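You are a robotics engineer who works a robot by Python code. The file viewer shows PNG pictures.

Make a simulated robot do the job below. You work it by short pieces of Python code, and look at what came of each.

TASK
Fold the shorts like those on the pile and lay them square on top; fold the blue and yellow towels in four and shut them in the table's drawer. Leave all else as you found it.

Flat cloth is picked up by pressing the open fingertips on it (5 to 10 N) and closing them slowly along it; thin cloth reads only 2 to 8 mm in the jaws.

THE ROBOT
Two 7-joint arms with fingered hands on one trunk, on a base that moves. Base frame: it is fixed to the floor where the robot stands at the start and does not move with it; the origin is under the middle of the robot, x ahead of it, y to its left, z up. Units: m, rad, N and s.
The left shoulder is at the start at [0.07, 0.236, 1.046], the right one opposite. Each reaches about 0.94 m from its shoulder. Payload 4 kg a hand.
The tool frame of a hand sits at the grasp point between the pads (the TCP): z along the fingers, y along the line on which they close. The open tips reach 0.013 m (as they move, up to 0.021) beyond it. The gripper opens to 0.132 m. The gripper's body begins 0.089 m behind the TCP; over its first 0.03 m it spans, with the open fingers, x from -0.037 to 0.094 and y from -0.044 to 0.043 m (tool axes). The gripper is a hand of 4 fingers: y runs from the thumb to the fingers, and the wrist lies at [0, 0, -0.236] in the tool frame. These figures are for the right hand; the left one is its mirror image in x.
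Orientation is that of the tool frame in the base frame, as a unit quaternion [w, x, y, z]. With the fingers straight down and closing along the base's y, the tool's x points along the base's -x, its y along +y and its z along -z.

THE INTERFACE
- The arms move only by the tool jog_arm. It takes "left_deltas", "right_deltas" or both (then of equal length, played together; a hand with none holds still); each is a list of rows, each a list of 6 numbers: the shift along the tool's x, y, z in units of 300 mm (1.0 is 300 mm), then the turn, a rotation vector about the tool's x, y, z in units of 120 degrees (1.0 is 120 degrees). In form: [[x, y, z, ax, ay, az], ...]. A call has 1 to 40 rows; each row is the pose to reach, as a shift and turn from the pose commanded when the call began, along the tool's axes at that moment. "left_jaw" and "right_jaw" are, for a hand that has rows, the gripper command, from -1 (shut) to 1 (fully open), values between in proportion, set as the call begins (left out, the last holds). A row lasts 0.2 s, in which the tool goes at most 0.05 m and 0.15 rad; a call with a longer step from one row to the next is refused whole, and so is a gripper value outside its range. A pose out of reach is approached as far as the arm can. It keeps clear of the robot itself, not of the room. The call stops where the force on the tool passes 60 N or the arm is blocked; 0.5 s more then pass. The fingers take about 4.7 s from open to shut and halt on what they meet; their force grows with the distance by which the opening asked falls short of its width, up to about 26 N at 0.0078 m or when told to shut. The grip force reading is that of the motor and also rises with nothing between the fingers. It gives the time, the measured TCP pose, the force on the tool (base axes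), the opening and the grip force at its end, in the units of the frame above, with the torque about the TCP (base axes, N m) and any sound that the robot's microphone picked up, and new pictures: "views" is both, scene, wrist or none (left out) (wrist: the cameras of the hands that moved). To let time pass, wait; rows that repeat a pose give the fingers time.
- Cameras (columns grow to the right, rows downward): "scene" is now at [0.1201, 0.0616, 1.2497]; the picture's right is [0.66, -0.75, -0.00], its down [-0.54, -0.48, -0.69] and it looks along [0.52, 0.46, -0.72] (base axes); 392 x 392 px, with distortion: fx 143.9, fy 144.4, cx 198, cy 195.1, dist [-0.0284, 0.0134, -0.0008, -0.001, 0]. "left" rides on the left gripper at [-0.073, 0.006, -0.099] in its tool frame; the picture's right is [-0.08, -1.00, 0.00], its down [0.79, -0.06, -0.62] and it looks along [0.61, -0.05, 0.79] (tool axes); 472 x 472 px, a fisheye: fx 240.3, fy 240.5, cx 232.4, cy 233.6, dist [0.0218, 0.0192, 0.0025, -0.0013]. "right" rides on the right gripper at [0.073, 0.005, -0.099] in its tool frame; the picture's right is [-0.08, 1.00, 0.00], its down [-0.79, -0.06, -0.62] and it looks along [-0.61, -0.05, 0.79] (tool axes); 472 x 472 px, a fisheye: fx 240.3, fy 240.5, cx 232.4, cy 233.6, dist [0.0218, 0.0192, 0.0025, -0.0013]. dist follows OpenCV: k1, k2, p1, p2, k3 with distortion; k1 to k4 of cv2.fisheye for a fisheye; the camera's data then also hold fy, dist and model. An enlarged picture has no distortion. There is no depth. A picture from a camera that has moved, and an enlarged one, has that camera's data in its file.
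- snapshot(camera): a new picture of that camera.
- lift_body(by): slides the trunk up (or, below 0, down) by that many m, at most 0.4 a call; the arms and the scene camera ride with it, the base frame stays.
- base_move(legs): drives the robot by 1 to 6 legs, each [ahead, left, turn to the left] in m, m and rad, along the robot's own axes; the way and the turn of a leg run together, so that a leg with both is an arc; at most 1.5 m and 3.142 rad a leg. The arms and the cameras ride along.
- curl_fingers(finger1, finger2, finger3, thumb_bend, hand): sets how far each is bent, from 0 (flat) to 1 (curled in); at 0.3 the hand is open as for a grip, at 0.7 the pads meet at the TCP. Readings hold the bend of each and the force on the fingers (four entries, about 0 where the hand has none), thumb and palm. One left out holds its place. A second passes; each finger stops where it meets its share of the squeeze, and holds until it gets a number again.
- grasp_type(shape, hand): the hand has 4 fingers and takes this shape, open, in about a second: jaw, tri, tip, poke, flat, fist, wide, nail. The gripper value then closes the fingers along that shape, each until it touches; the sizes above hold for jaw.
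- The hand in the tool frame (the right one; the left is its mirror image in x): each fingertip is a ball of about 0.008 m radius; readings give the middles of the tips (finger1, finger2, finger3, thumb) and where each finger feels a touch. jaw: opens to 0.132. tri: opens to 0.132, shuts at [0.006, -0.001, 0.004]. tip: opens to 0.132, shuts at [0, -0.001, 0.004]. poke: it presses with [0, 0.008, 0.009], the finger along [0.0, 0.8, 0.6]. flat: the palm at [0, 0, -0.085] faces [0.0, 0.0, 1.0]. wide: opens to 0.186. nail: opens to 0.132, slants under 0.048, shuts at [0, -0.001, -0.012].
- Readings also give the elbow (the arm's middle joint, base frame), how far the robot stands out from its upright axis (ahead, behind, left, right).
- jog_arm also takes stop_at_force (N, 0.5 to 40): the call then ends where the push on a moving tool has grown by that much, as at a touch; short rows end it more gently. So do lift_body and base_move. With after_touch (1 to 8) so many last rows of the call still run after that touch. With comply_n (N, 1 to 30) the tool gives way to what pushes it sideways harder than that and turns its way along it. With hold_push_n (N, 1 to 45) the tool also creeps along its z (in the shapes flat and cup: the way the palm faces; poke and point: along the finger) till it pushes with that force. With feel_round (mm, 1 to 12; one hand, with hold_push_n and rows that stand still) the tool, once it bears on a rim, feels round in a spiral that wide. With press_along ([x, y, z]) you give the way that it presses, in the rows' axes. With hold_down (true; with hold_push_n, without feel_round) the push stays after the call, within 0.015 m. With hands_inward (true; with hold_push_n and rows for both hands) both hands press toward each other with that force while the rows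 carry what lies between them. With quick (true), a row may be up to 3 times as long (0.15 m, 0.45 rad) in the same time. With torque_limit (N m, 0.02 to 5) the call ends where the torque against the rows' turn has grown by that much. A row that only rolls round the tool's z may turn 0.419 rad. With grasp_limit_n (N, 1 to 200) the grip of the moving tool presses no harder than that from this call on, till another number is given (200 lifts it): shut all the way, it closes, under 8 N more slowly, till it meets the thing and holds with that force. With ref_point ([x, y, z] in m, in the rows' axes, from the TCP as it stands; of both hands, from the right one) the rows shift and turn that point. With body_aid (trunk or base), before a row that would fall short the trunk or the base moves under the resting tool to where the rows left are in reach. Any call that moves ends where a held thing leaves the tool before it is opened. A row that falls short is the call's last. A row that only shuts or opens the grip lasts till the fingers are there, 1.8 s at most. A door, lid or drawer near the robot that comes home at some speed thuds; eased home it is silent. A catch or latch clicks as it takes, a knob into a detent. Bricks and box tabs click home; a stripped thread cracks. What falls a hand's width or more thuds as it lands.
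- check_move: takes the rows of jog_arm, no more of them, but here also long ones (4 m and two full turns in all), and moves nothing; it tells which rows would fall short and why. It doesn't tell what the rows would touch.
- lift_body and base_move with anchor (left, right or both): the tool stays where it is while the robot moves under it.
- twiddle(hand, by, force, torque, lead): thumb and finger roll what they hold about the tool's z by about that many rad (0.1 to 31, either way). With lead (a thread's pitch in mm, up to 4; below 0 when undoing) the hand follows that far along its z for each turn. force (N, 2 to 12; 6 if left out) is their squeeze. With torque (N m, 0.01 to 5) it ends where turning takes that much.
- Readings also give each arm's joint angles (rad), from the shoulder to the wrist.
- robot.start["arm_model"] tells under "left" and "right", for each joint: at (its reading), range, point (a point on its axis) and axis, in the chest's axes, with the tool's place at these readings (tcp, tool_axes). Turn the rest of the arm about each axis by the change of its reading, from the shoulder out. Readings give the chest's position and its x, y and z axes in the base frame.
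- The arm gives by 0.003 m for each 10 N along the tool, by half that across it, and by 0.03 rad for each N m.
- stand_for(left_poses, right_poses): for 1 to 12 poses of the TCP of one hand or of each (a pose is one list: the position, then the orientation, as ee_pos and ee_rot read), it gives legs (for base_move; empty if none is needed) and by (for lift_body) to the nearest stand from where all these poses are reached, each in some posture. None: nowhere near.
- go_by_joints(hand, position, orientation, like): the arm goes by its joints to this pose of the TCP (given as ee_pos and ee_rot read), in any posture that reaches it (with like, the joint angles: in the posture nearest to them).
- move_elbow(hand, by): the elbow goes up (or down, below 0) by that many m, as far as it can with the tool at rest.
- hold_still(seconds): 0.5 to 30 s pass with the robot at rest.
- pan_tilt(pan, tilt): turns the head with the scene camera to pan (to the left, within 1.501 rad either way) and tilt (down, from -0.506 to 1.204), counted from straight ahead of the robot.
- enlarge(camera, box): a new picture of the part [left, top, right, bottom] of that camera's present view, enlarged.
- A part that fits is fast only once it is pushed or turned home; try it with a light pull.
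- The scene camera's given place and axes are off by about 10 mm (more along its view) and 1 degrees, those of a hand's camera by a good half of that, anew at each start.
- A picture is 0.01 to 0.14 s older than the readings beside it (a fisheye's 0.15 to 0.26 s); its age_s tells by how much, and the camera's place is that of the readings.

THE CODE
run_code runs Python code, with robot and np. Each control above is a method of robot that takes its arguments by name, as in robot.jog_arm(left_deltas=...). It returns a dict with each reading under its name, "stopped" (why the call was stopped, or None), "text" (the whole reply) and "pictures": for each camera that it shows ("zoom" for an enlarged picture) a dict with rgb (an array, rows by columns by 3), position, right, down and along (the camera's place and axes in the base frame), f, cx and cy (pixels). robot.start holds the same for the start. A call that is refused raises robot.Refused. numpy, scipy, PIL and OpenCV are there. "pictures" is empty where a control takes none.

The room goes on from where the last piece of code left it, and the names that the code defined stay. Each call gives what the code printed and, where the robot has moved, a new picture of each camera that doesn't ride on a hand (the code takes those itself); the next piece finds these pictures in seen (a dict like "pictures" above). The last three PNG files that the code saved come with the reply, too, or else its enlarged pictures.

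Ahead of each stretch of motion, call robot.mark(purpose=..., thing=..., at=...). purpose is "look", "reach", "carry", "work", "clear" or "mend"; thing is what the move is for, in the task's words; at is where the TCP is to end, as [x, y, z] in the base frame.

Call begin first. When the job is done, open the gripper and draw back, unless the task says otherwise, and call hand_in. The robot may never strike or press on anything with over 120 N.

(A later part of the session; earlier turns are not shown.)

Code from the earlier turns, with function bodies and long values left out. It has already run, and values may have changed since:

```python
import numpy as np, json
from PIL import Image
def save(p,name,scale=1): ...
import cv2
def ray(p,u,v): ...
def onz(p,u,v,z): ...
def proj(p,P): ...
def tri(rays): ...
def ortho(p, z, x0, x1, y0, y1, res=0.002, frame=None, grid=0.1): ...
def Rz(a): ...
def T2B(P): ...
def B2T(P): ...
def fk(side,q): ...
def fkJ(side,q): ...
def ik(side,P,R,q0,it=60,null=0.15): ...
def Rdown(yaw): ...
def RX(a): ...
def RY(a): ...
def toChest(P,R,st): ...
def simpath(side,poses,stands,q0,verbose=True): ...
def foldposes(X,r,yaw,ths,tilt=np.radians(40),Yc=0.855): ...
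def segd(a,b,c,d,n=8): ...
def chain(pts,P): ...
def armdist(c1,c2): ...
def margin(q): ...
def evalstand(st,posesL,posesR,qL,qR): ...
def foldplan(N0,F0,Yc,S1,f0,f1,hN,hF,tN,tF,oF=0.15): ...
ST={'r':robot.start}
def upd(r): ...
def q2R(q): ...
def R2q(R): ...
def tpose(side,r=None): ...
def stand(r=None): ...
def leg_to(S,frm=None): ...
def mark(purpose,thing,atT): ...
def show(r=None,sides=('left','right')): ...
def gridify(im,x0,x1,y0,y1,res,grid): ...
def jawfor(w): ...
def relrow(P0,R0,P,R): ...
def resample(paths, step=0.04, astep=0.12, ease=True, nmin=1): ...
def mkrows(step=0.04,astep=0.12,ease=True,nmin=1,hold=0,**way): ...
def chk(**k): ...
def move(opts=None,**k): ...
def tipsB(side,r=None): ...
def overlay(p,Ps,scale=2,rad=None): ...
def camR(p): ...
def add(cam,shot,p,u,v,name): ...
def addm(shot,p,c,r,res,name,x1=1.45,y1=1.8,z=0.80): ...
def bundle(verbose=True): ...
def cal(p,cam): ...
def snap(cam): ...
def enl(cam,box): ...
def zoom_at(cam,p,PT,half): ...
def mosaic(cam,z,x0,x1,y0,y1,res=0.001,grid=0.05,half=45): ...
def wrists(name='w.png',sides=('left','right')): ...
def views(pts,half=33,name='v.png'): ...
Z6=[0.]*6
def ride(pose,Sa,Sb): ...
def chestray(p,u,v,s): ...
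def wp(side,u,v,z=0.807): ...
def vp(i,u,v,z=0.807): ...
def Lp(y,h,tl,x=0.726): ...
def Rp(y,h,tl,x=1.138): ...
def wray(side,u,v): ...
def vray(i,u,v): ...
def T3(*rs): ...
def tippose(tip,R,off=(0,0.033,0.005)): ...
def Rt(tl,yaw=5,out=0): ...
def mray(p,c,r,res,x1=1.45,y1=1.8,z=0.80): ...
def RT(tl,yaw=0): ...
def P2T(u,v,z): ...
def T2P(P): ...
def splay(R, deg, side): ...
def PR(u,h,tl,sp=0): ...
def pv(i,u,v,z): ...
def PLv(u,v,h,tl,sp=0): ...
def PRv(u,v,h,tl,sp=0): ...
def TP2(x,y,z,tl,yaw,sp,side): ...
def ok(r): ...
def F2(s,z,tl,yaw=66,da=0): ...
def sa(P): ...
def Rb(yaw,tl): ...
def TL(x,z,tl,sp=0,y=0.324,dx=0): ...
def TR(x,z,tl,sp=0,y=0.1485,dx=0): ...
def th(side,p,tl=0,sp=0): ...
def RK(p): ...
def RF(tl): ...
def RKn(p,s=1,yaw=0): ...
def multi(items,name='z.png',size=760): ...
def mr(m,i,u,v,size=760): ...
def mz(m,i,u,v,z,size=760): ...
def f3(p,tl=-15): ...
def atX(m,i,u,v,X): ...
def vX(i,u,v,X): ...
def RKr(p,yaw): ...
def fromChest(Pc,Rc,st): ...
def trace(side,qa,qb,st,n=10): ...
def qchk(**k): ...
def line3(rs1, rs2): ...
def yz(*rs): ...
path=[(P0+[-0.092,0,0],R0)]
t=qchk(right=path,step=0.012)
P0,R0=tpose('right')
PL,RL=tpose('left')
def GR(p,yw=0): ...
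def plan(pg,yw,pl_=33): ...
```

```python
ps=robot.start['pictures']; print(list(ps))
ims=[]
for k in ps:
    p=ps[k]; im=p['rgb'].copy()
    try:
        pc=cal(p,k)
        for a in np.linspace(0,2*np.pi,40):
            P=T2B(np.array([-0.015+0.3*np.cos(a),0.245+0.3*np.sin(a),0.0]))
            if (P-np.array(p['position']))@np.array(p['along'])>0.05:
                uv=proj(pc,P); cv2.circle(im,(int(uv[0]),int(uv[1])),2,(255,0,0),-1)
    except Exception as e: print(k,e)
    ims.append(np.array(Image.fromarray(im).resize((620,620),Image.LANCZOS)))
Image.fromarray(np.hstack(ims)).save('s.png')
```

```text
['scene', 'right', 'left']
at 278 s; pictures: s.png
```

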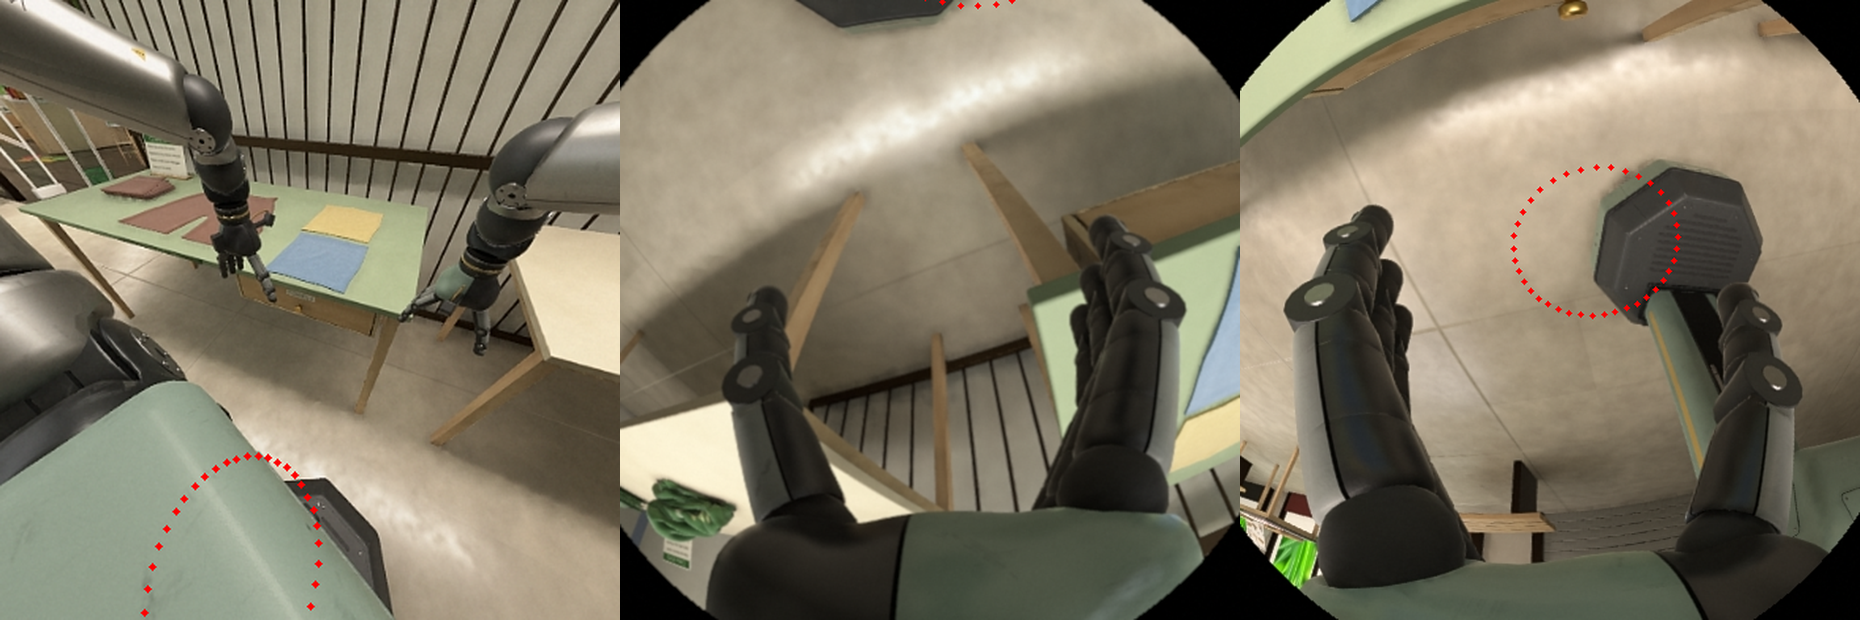

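```python
PL,RL=tpose('left'); PR,RR=tpose('right')
mark('clear','drawer',PR+[-0.12,0,0])
lp=[PL+[0.003,0,0],PL+[0.005,0,0.001],PL+[0.005,0,0.007],PL+[0.005,0,0.016],PL+[0.005,0,0.028],PL+[0.005,0,0.04],PL+[0.005,0,0.046]]
r=upd(robot.jog_arm(left_deltas=[relrow(PL,RL,p,RL) for p in lp],right_deltas=[Z6]*7,right_jaw=jawfor(0.042))); show()
if r['right_opening']>0.034:
    r=upd(robot.base_move(legs=[leg_to((-0.015,0.25,0.0))])); show()
    r=upd(robot.grasp_type(shape='jaw',hand='right'))
wrists(); views([(0.58,0.37,0.80),(0.58,0.14,0.80)],half=22)
```

```text
t 279.9 stand 0.107 0.244 -2.1 cz 1.263
  left [0.6452 0.359  0.8779] y [ 0.01 -1.   -0.  ] z [-0.  0. -1.] F [-0.1 -0.1 -0.3] open 0.045 grip 0.1 ff [0.0, 0.1, 0.0, 0.1, 0.0, 0.0] q [ 1.7   0.45 -1.99  1.65 -1.21  0.08  1.23]
  right [0.3563 0.2563 0.7031] y [-0.03  1.   -0.01] z [ 0.83  0.02 -0.56] F [-3.5  0.7 -1.2] open 0.0422 grip 0.1 ff [0.0, 0.0, 0.0, 0.1, 2.1, 0.0] q [ 0.62  0.04 -2.2   1.72 -0.87 -2.01  1.43]
t 281.5 stand -0.020 0.247 0.1 cz 1.263
  left [0.5169 0.3849 0.8783] y [ 0.04 -1.   -0.  ] z [-0.  0. -1.] F [ 0.2 -0.2  0.1] open 0.045 grip 0.0 ff [0.0, 0.1, 0.1, 0.0, 0.0, 0.0] q [ 1.7   0.45 -1.98  1.65 -1.21  0.08  1.23]
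  right [0.2326 0.272  0.7036] y [-0.07  1.   -0.01] z [ 0.83  0.05 -0.56] F [-1.   0.  -0.4] open 0.0426 grip 0.0 ff [0.1, 0.0, 0.1, 0.0, 0.1, 0.0] q [ 0.62  0.04 -2.2   1.72 -0.87 -2.01  1.43]
at 282 s; pictures: scene, w.png, v.png
```

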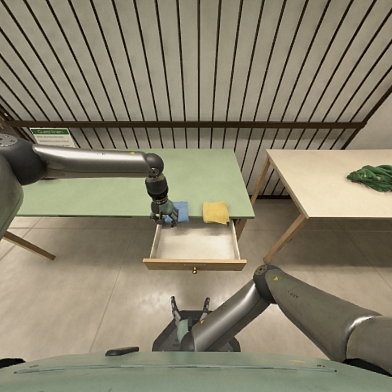

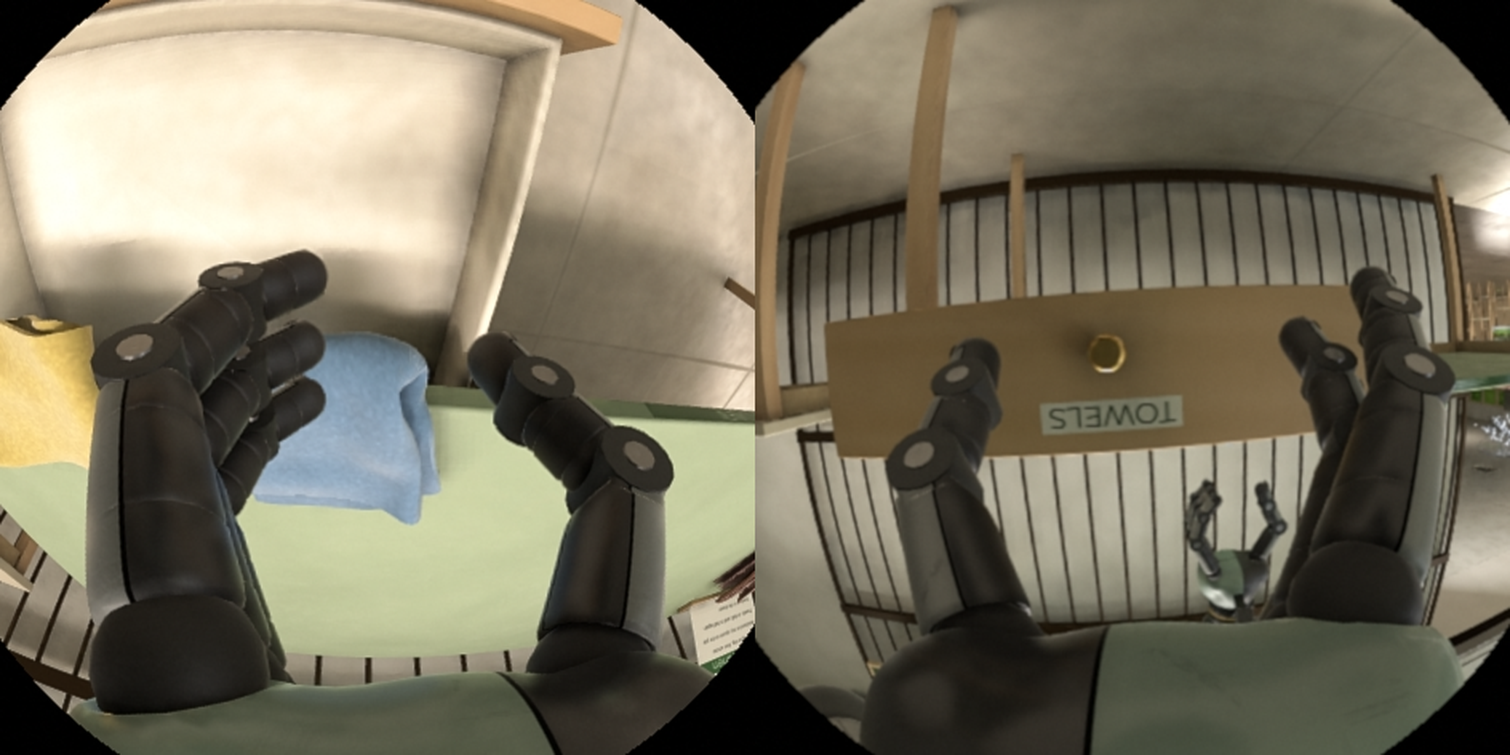

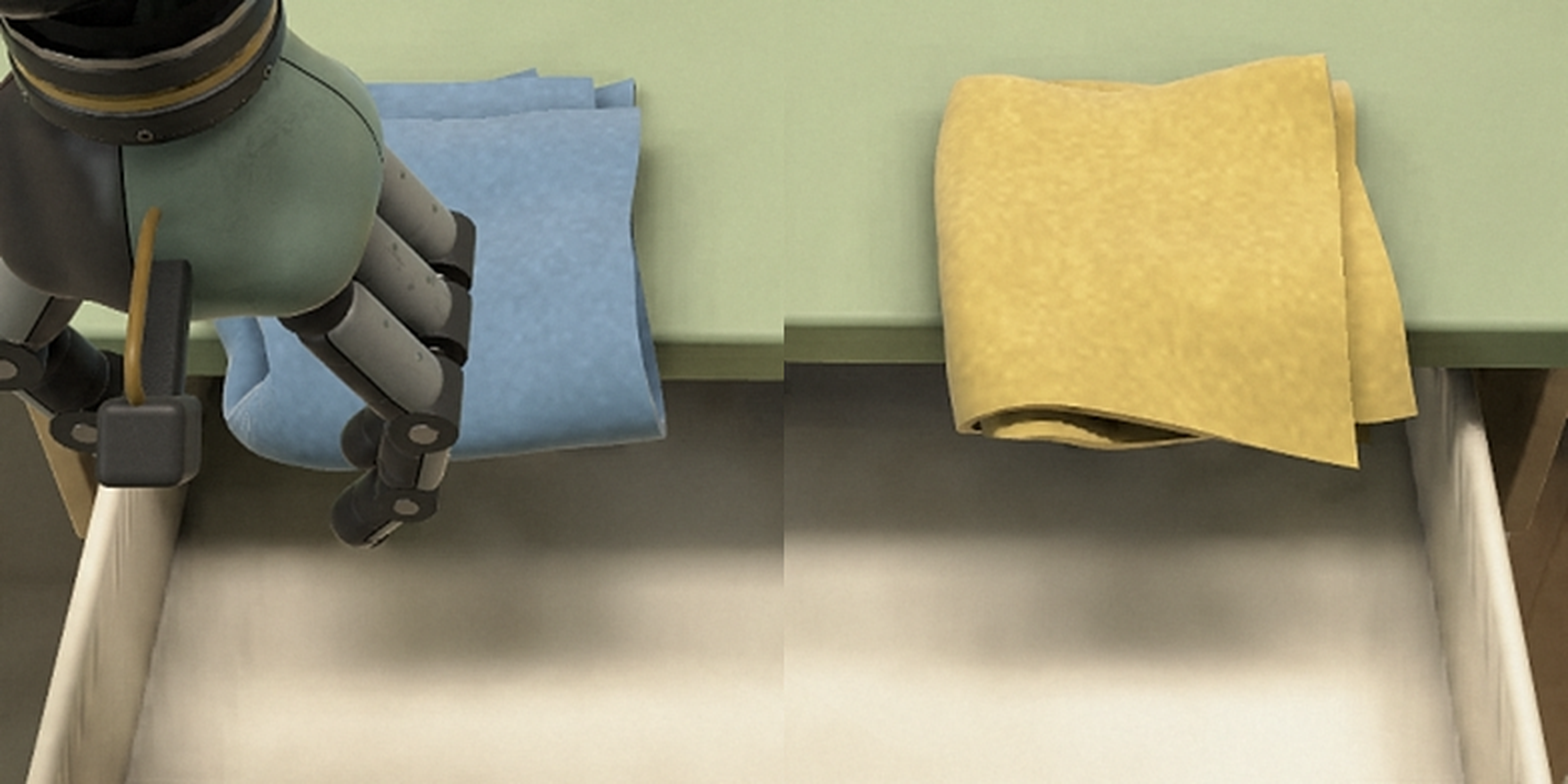

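```python
print('right floor line',yz(vray(1,1468,780),wray('left',38,295)),yz(vray(1,1440,620),wray('left',14,215)))
print('left floor line',yz(vray(0,127,780),wray('left',480,200)))
print('corner',wp('left',506,57,0.672),wp('left',548,47,0.735),'front top inner',wp('left',450,5,0.775))
print('edge',vp(0,740,340,0.803),vp(1,850,324,0.803),vp(1,1500,329,0.803),wp('left',600,418,0.803))
print('blue fold',wp('left',355,333,0.80),wp('left',355,333,0.81),vp(0,330,470,0.80),vp(0,666,436,0.81))
print('yellow',T3(wray('left',2,323),vray(1,1358,468)),T3(wray('left',91,326),vray(1,960,430)))
multi([('left',(0.50,0.04,0.68),60),('left',(0.57,0.14,0.80),50)])
```

```text
right floor line [0.0462 0.6923] [0.0467 0.6943]
left floor line [0.6196 0.1377]
corner [0.388 0.457 0.672] [0.388 0.462 0.735] front top inner [0.39  0.397 0.775]
edge [0.604 0.265 0.803] [0.603 0.242 0.803] [0.603 0.04  0.803] [0.6   0.546 0.803]
blue fold [0.557 0.372 0.8  ] [0.551 0.372 0.81 ] [0.557 0.386 0.8  ] [0.563 0.286 0.81 ]
yellow (array([0.5815, 0.0827, 0.7696]), [0.0064, 0.0064]) (array([0.566 , 0.2088, 0.8004]), [0.0002, 0.0002])
at 282 s; pictures: z.png
```

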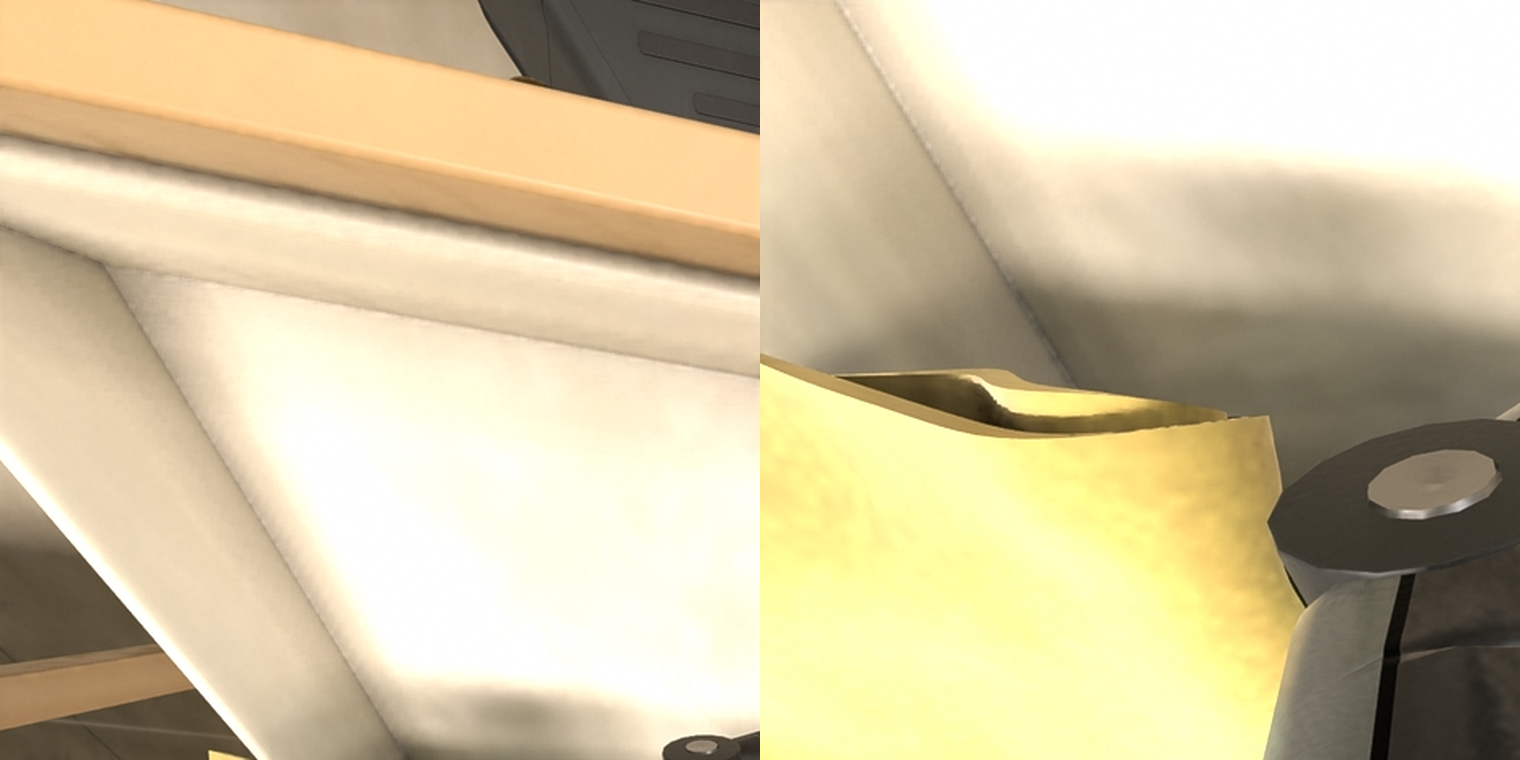

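```python
m=ST['m']
print(yz(vray(1,1468,780),mr(m,0,250,505)),yz(vray(1,1440,620),mr(m,1,990,250)), yz(vray(1,1468,780),mr(m,0,106,266)))
print('right wall top',yz(vray(1,1532,780),mr(m,0,130,610)))
for z in (0.672,0.68,0.69): print(z,mz(m,0,106,266,z),wp('left',506,57,z),vp(0,127,780,z),vp(1,1468,780,z))
```

```text
[0.0458 0.6907] [0.0456 0.6896] [0.0454 0.6895]
right wall top [0.0458 0.7627]
0.672 [0.39  0.025 0.672] [0.388 0.457 0.672] [0.523 0.465 0.672] [0.519 0.041 0.672]
0.68 [0.392 0.035 0.68 ] [0.39  0.455 0.68 ] [0.519 0.462 0.68 ] [0.515 0.043 0.68 ]
0.69 [0.393 0.046 0.69 ] [0.392 0.452 0.69 ] [0.514 0.46  0.69 ] [0.51  0.046 0.69 ]
at 282 s; pictures: none, as the robot has not moved
```

```python
PG=56; YW=4
GRr=RT(PG,YW); GRl=RT(PG,-YW)
def Rp(p,roll,yw=0): return Rz(np.radians(yw))@RY(-np.radians(p))@Rdown(np.radians(roll))
Rr=[((0.238,0.265,0.755),Rp(48,92,2)),((0.30,0.205,0.84),Rp(38,112,3)),((0.42,0.158,0.878),Rp(41,152,4)),((0.495,0.142,0.85),Rp(52,177,4)),((0.533,0.14,0.812),GRr)]
Ll=[((0.512,0.386,0.882),Rp(4,262)),((0.50,0.385,0.887),Rp(16,238,-1)),((0.49,0.375,0.878),Rp(34,206,-3)),((0.50,0.364,0.85),Rp(50,184,-4)),((0.531,0.36,0.814),GRl)]
restR=[((0.586,0.14,0.814),GRr),((0.53,0.145,0.85),RT(46,YW)),((0.545,0.15,0.79),RT(38,YW)),((0.52,0.15,0.712),RT(33,YW))]
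restL=[((0.586,0.36,0.814),GRl),((0.53,0.36,0.85),RT(46,-YW)),((0.545,0.355,0.79),RT(38,-YW)),((0.52,0.355,0.712),RT(33,-YW))]
c=chk(left=Ll+restL,right=Rr+restR,step=0.04,astep=0.13)
if 'every row' in c['text']:
    mark('reach','blue and yellow towels',(0.586,0.14,0.814))
    r=move(left=Ll,right=Rr,step=0.035,astep=0.12,opts=dict(left_jaw=jawfor(0.068),right_jaw=jawfor(0.062))); show()
    wrists(); views([(0.56,0.36,0.80),(0.56,0.14,0.80)],half=26)
    print(B2T(tipsB('left')).round(3),B2T(tipsB('right')).round(3))
```

```text
every row is in reach
left fingertips at the last pose, as now bent (base frame): [[0.345, 0.524, 0.691], [0.351, 0.502, 0.691], [0.358, 0.479, 0.691], [0.401, 0.515, 0.726]]
right fingertips at the last pose, as now bent (base frame): [[0.395, 0.269, 0.667], [0.387, 0.291, 0.667], [0.376, 0.311, 0.667], [0.498, 0.339, 0.747]]
t 287.3 stand -0.020 0.247 0.1 cz 1.264
  left [0.5318 0.3588 0.8144] y [-0.56  0.04 -0.83] z [ 0.83 -0.06 -0.56] F [ 0.6 -0.1  0.2] open 0.0673 grip 0.0 ff [0.0, 0.1, 0.0, 0.0, 0.0, 0.0] q [ 1.58  0.3  -2.57  1.98 -0.19 -1.29 -0.48]
  right [0.5332 0.1394 0.8114] y [-0.56 -0.03 -0.83] z [ 0.83  0.06 -0.56] F [-1.4  0.4 -0.7] open 0.0616 grip 0.0 ff [0.0, 0.1, 0.0, 0.0, 0.1, 0.1] q [ 1.58  0.27 -2.57  1.97 -0.26 -1.28 -0.4 ]
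[[0.514 0.383 0.777]
 [0.514 0.36  0.777]
 [0.511 0.338 0.777]
 [0.559 0.358 0.849]] [[0.517 0.116 0.776]
 [0.515 0.138 0.776]
 [0.514 0.162 0.777]
 [0.559 0.141 0.844]]
at 287 s; pictures: scene, w.png, v.png
```

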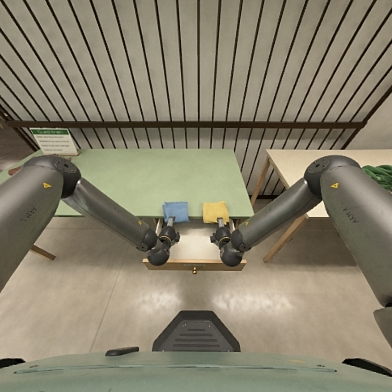

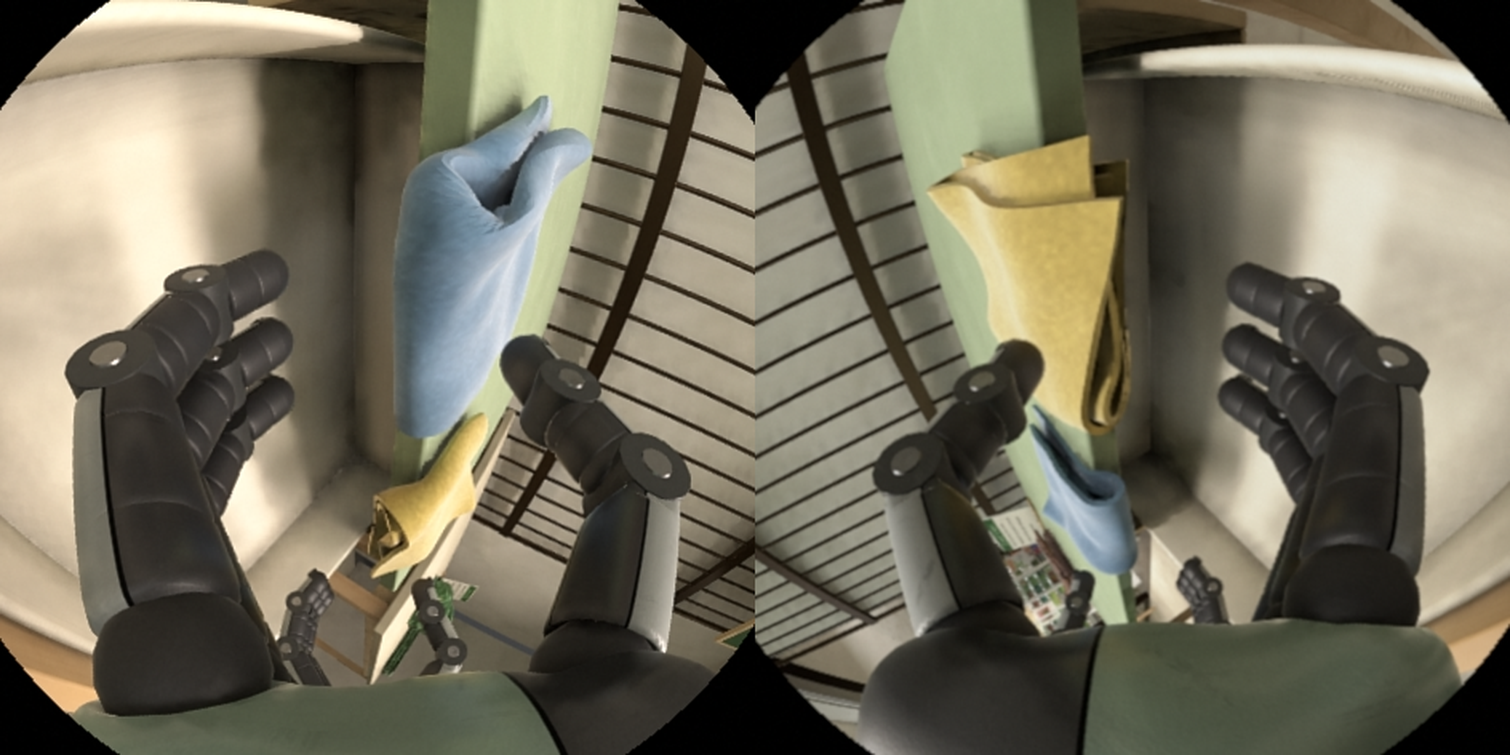

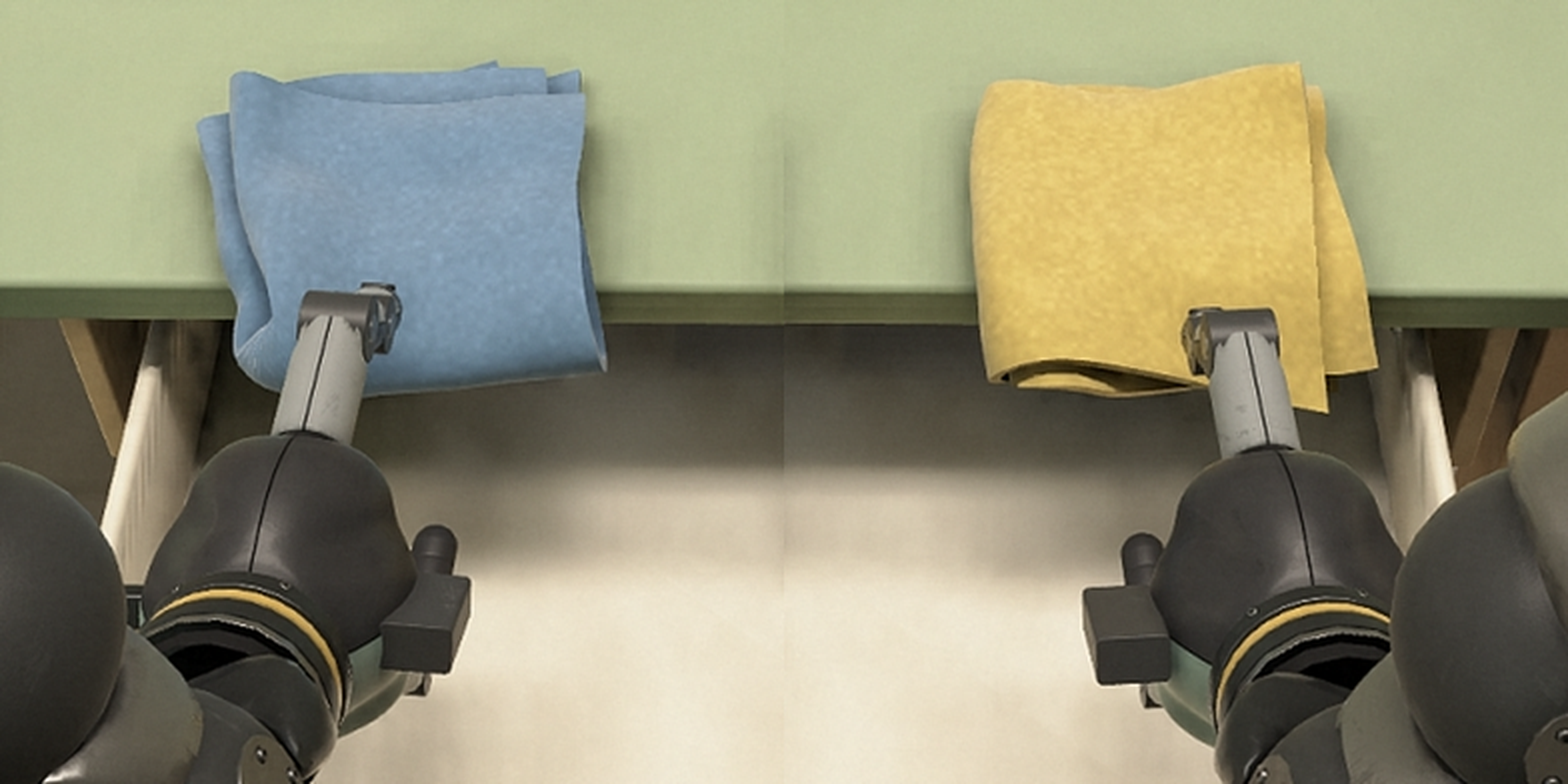

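```python
print('back right floor',T3(wray('left',352,455),wray('right',1143,78)))
print('back left floor',T3(wray('left',356,63),wray('right',1152,452)))
print('yellow top corner',T3(wray('right',1120,199),vray(1,1328,413)),'2nd',T3(wray('right',1088,136),vray(1,1378,368)))
print('yellow fold end',T3(wray('right',1100,434),vray(1,990,378)))
def wY(side,u,v,Y):
    o,d=wray(side,u,v); o=B2T(o);d=B2T(d); return (o+d*(Y-o[1])/d[1]).round(3)
print('bottom corner',wY('right',1129,161,0.082),'bottom edge',wY('right',1124,250,0.11),wY('right',1128,335,0.15),wY('right',1131,400,0.19))
print('table edge top',wY('right',1042,100,0.05),wY('right',1035,20,0.03),'left',wY('left',474,100,0.46))
print('blue profile from right cam at Y=.36',[wY('right',u,v,0.36) for u,v in [(1137,545),(1128,570),(1110,570),(1085,548),(1135,520)]])
print('blue near silhouettes',wY('left',395,300,0.37),wY('left',400,420,0.295),wY('left',425,436,0.288))
multi([('right',(0.575,0.13,0.80),90),('left',(0.57,0.14,0.80),40)])
```

```text
back right floor (array([0.68  , 0.0495, 0.6897]), [0.005, 0.005])
back left floor (array([0.6858, 0.4525, 0.6845]), [0.0034, 0.0034])
yellow top corner (array([0.5525, 0.0909, 0.8013]), [0.0004, 0.0004]) 2nd (array([0.5713, 0.0713, 0.8009]), [0.0014, 0.0014])
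yellow fold end (array([0.5635, 0.2085, 0.8108]), [0.0029, 0.0029])
bottom corner [0.564 0.082 0.789] bottom edge [0.554 0.11  0.799] [0.56  0.15  0.796] [0.562 0.19  0.795]
table edge top [-1.313  0.05   1.612] [0.589 0.03  0.807] left [-17.566   0.46    7.696]
blue profile from right cam at Y=.36 [array([0.562, 0.36 , 0.797]), array([0.548, 0.36 , 0.816]), array([0.556, 0.36 , 0.827]), array([0.584, 0.36 , 0.834]), array([0.582, 0.36 , 0.785])]
blue near silhouettes [0.544 0.37  0.803] [0.562 0.295 0.801] [0.566 0.288 0.814]
at 287 s; pictures: z.png
```

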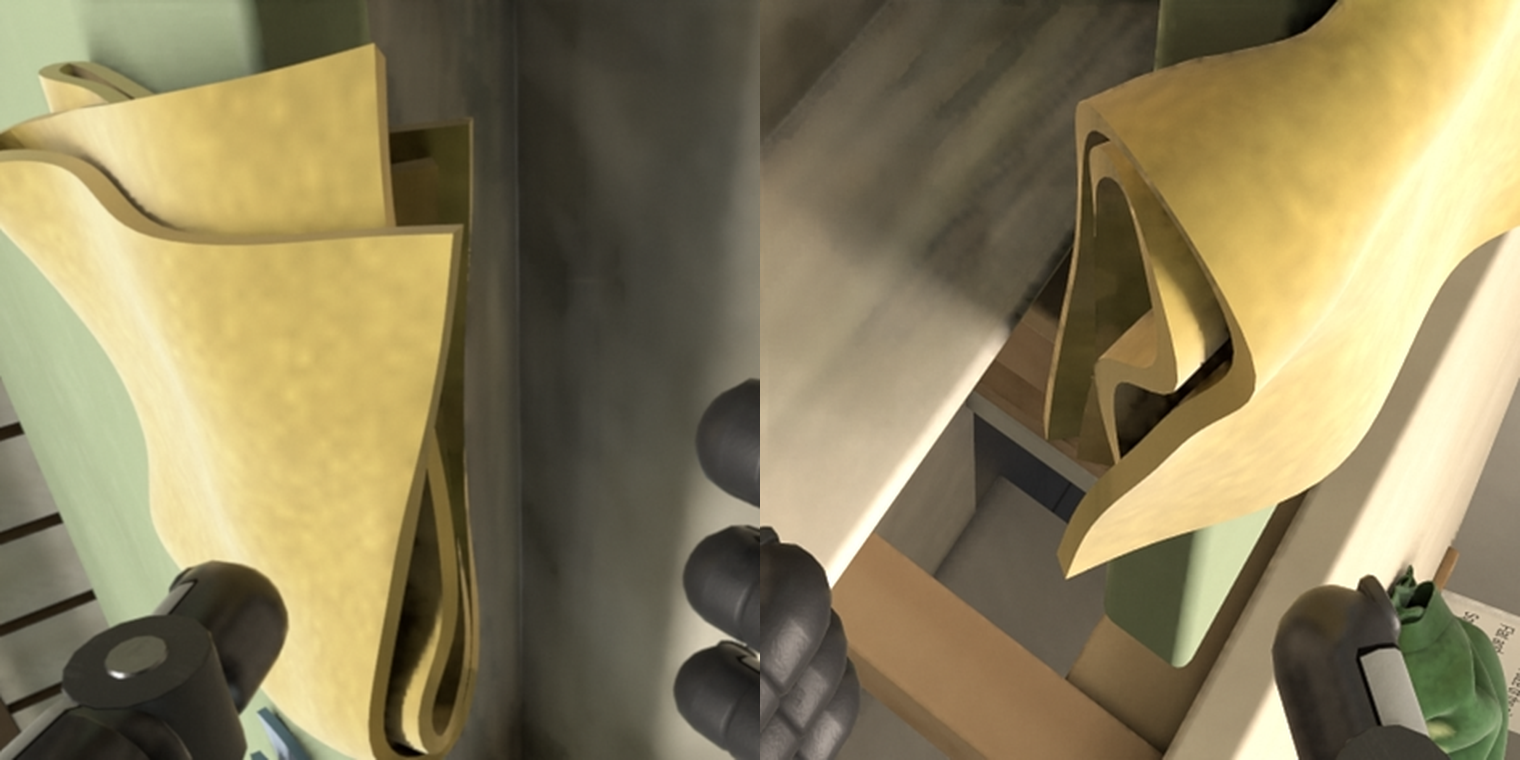

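```python
m=ST['m']
print('bottom corner',T3(mr(m,0,473,119),mr(m,1,1047,438)))
print('top corner',T3(mr(m,0,460,228),mr(m,1,1066,577)))
def xz(*rs):
    A=[];b=[]
    for o,d in rs:
        o=B2T(o);d=B2T(d); n=np.array([d[2],-d[0]]); n/=np.linalg.norm(n); A.append(n); b.append(n@o[[0,2]])
    return np.linalg.lstsq(np.array(A),np.array(b),rcond=None)[0].round(4)
def wz(side,u,v,z): return wp(side,u,v,z)
print('edge by right',wz('right',1035,20,0.802),wz('right',1043,120,0.802),'lower',wz('right',1083,60,0.777),'by left',wz('left',478,20,0.802),wz('left',473,110,0.802),'lower',wz('left',424,80,0.777))
print('edge scene',vp(0,100,288,0.803),vp(0,700,291,0.803),vp(1,1500,297,0.803))
print('thumb scene R',vp(1,1200,335,0.844),'L',vp(0,380,315,0.849))
```

```text
bottom corner (array([0.5705, 0.0829, 0.7843]), [0.0005, 0.0005])
top corner (array([0.5509, 0.0907, 0.8009]), [0.0001, 0.0001])
edge by right [0.6   0.028 0.802] [0.603 0.067 0.802] lower [0.612 0.043 0.777] by left [0.589 0.461 0.802] [0.593 0.429 0.802] lower [0.601 0.439 0.777]
edge scene [0.603 0.475 0.803] [0.603 0.254 0.803] [0.602 0.021 0.803]
thumb scene R [0.556 0.14  0.844] L [0.559 0.361 0.849]
at 287 s; pictures: none, as the robot has not moved
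```

```python
def byF(tip,R,w): return tippose(tip,R,(0,w/2+0.0085,0.005))
wl,wr=ST['r']['left_opening'],ST['r']['right_opening']
Rr=[byF((0.548,0.139,0.771),GRr,wr),byF((0.576,0.139,0.775),GRr,wr),byF((0.581,0.139,0.791),GRr,wr)]
Ll=[byF((0.542,0.36,0.774),GRl,wl),byF((0.569,0.36,0.777),GRl,wl),byF((0.574,0.36,0.790),GRl,wl)]
endR=byF((0.582,0.139,0.800),GRr,0.006); endL=byF((0.575,0.36,0.800),GRl,0.006)
print(Rr[-1][0],endR[0],Ll[-1][0],endL[0])
t=qchk(left=Ll+[endL],right=Rr+[endR],step=0.012); print(t)
if 'every row' in t:
    mark('reach','blue and yellow towels',endR[0])
    r=ok(move(left=Ll,right=Rr,step=0.013)); show()
    if max(np.linalg.norm(r['left_force']),np.linalg.norm(r['right_force']))<4:
        r=move(left=[endL],right=[endR],nmin=10,ease=False,hold=2,opts=dict(left_jaw=-1,right_jaw=-1,grasp_limit_n=14)); show()
    wrists(); views([(0.58,0.36,0.81),(0.58,0.14,0.81)],half=26)
```

```text
[0.59878766 0.14024383 0.82637714] [0.58427996 0.13915943 0.8123299 ] [0.59337748 0.35864499 0.8277399 ] [0.57727996 0.35984057 0.8123299 ]
every row is in reach
t 289.6 stand -0.020 0.247 0.1 cz 1.265
  left [0.5927 0.3594 0.8274] y [-0.56  0.04 -0.83] z [ 0.83 -0.06 -0.56] F [0.3 0.2 0.1] open 0.0673 grip 0.1 ff [0.1, 0.0, 0.0, 0.1, 0.0, 0.1] q [ 1.57  0.4  -2.45  1.86 -0.15 -1.13 -0.67]
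  right [0.5984 0.1406 0.8269] y [-0.56 -0.05 -0.83] z [ 0.82  0.06 -0.56] F [-1.5  0.1 -0.8] open 0.0617 grip 0.0 ff [0.1, 0.0, 0.1, 0.0, 0.0, 0.0] q [ 1.55  0.4  -2.42  1.84 -0.17 -1.11 -0.69]
t 292.5 stand -0.020 0.247 0.1 cz 1.263
  left [0.577  0.3592 0.8132] y [-0.56  0.04 -0.83] z [ 0.83 -0.06 -0.56] F [-0.3 -0.1  0.7] open 0.0017 grip 2.5 ff [0.0, 0.0, 0.0, 0.1, 0.1, 0.0] q [ 1.5   0.43 -2.45  1.87 -0.01 -1.17 -0.82]
  right [0.5839 0.1395 0.8123] y [-0.55 -0.04 -0.83] z [ 0.83  0.06 -0.56] F [-0.8  0.4  0.7] open 0.0025 grip 14.0 ff [0.1, 0.0, 0.0, 0.1, 0.1, 0.0] q [ 1.47  0.45 -2.41  1.85  0.04 -1.15 -0.91]
at 293 s; pictures: scene, w.png, v.png
```

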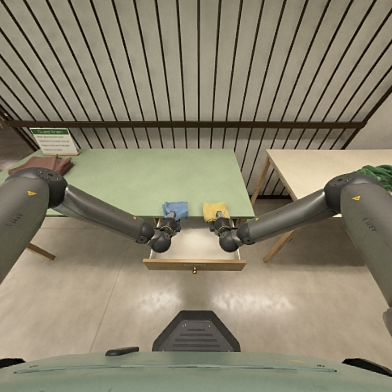

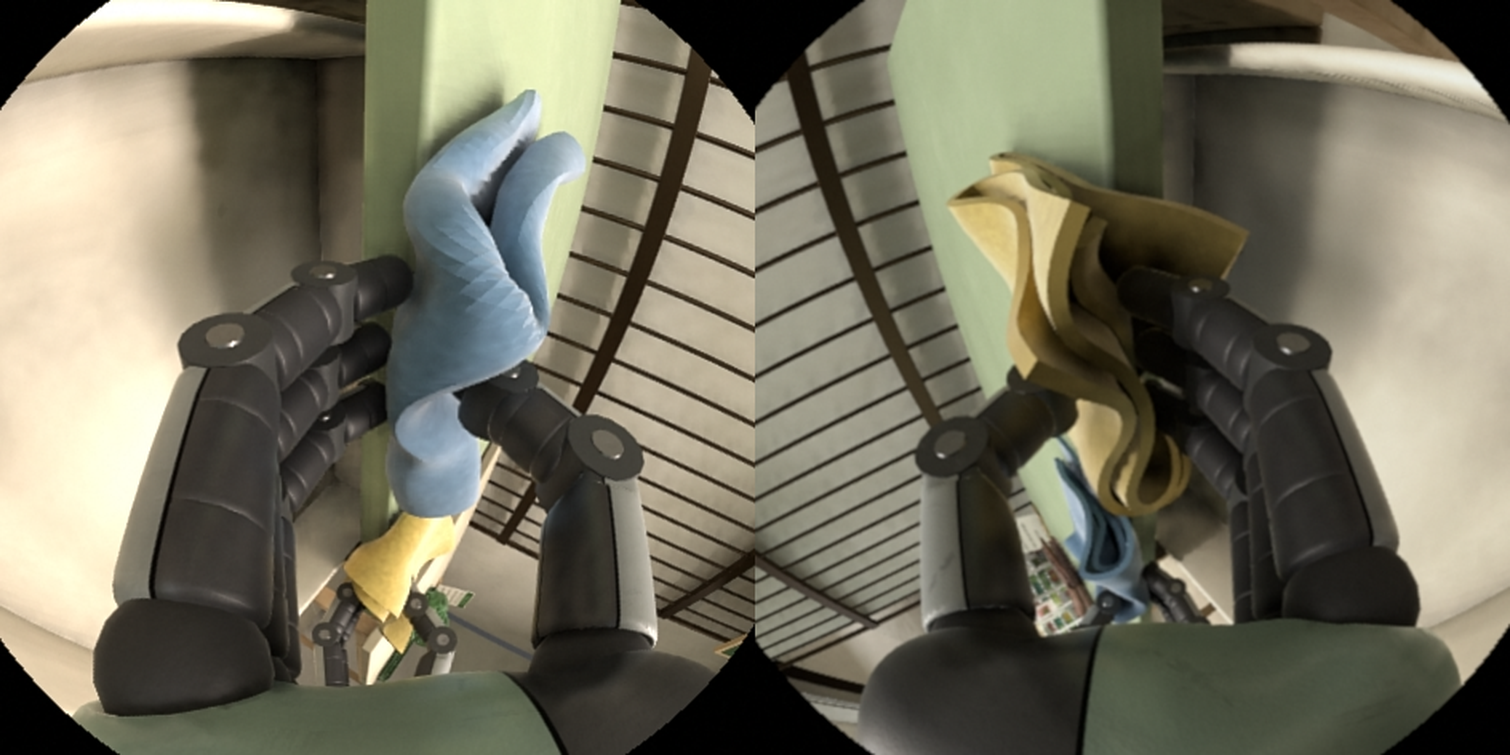

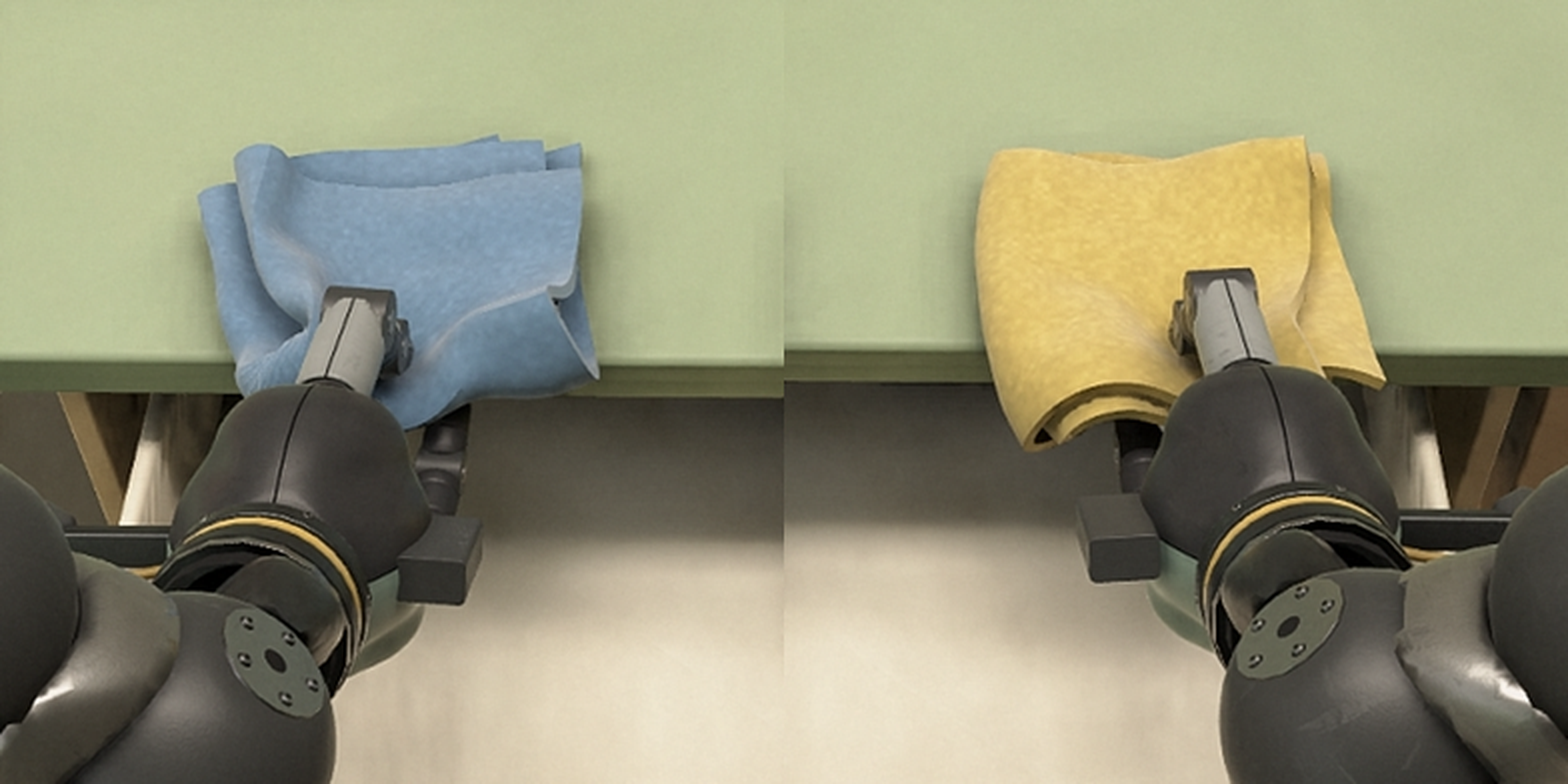

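```python
Rr=[((0.578,0.141,0.822),GRr),((0.545,0.145,0.83),RT(54,YW)),((0.513,0.15,0.815),RT(50,YW)),((0.503,0.15,0.80),RT(48,YW))]
Ll=[((0.571,0.359,0.823),GRl),((0.54,0.357,0.83),RT(54,-YW)),((0.508,0.355,0.815),RT(50,-YW)),((0.498,0.355,0.80),RT(48,-YW))]
t=qchk(left=Ll,right=Rr,step=0.01); print(t)
if 'every row' in t:
    mark('carry','blue and yellow towels',(0.51,0.15,0.712))
    r=move(left=Ll,right=Rr,step=0.01); show()
    wrists(); views([(0.54,0.36,0.77),(0.54,0.14,0.77)],half=28)
```

```text
every row is in reach
t 296.2 stand -0.020 0.247 0.1 cz 1.263
  left [0.4982 0.3554 0.7995] y [-0.67  0.05 -0.74] z [ 0.74 -0.04 -0.67] F [ 0.  -0.2 -0.3] open 0.0015 grip 14.4 ff [0.0, 0.0, 0.0, 0.0, 0.0, 0.0] q [ 1.35  0.56 -2.23  2.04 -0.25 -1.26 -0.83]
  right [0.504 0.15  0.8  ] y [-0.66 -0.04 -0.75] z [ 0.74  0.05 -0.67] F [-0.8  0.5 -0.5] open 0.0021 grip 14.1 ff [0.0, 0.1, 0.1, 0.0, 0.0, 0.0] q [ 1.32  0.57 -2.2   2.02 -0.19 -1.24 -0.91]
at 297 s; pictures: scene, w.png, v.png
```

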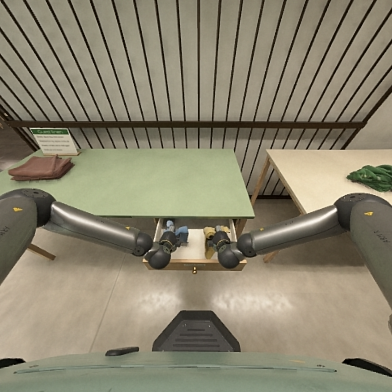

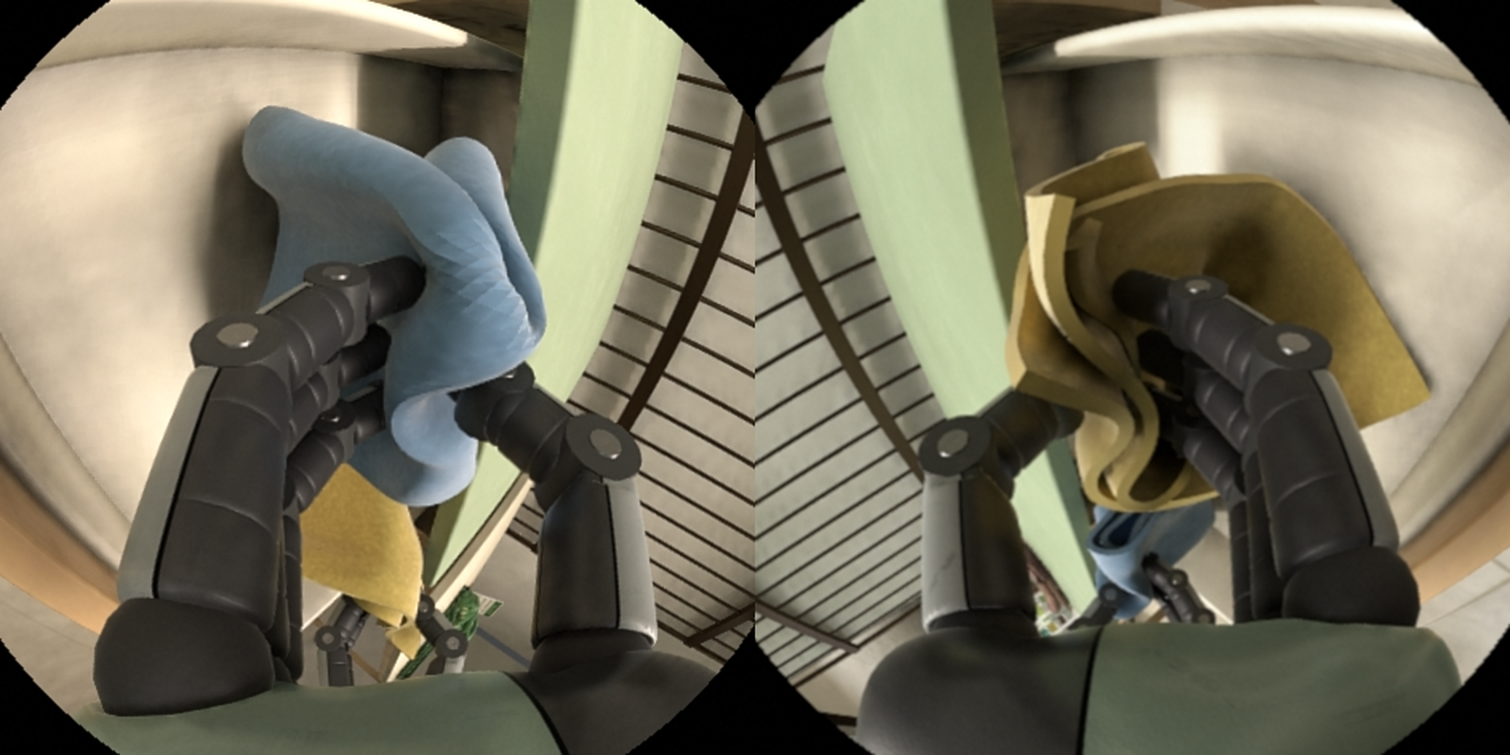

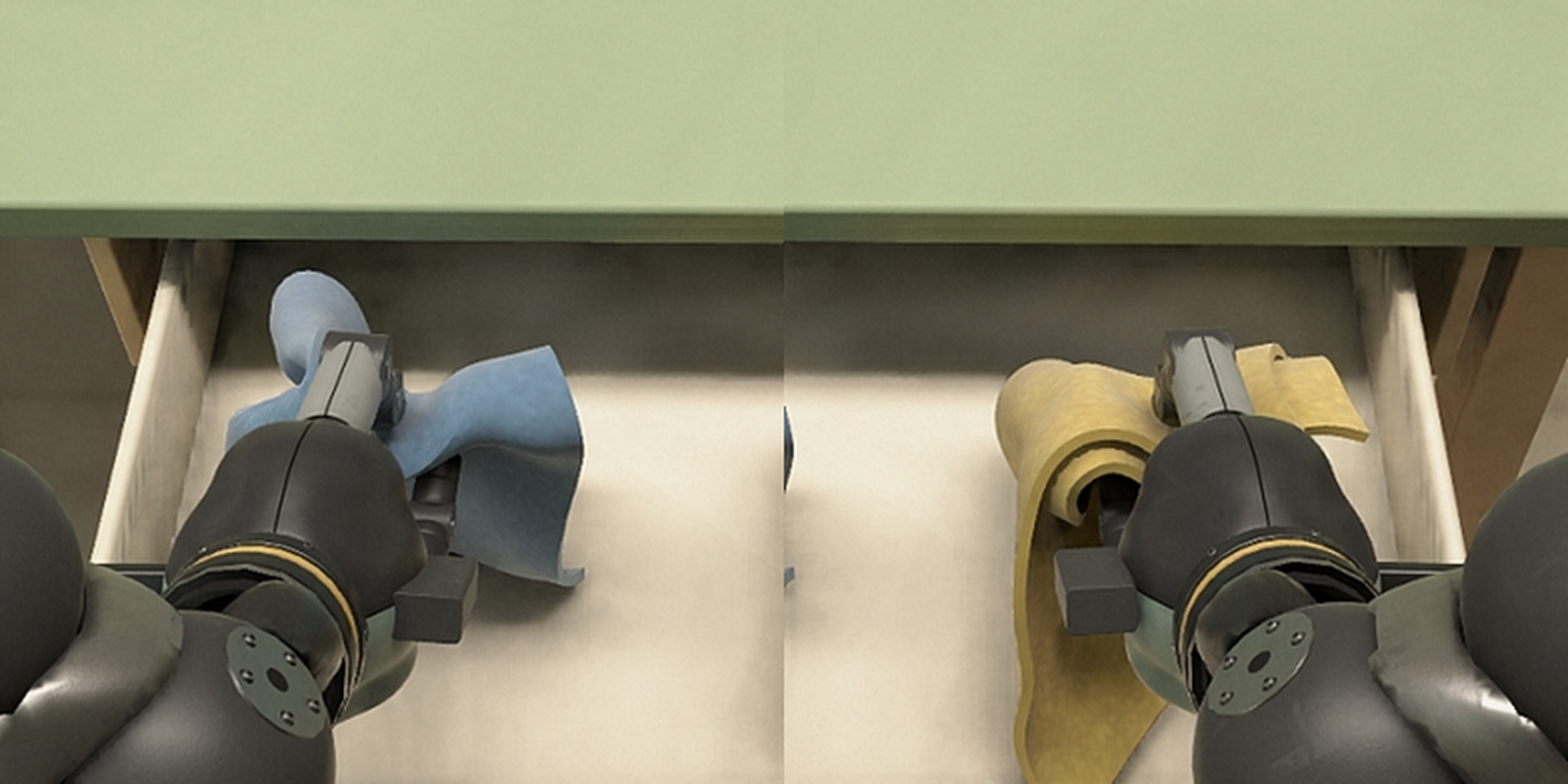

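```python
multi([('scene',(0.48,0.16,0.75),33),('left',(0.48,0.17,0.74),75)],'z.png'); m1=ST['m']
multi([('right',(0.48,0.15,0.74),150),('right',(0.50,0.33,0.75),60)],'z2.png'); m2=ST['m']
print(B2T(tipsB('right')).round(3))
```

```text
[[0.508 0.127 0.794]
 [0.504 0.15  0.79 ]
 [0.503 0.173 0.795]
 [0.518 0.151 0.81 ]]
at 299 s; pictures: z.png, z2.png
```

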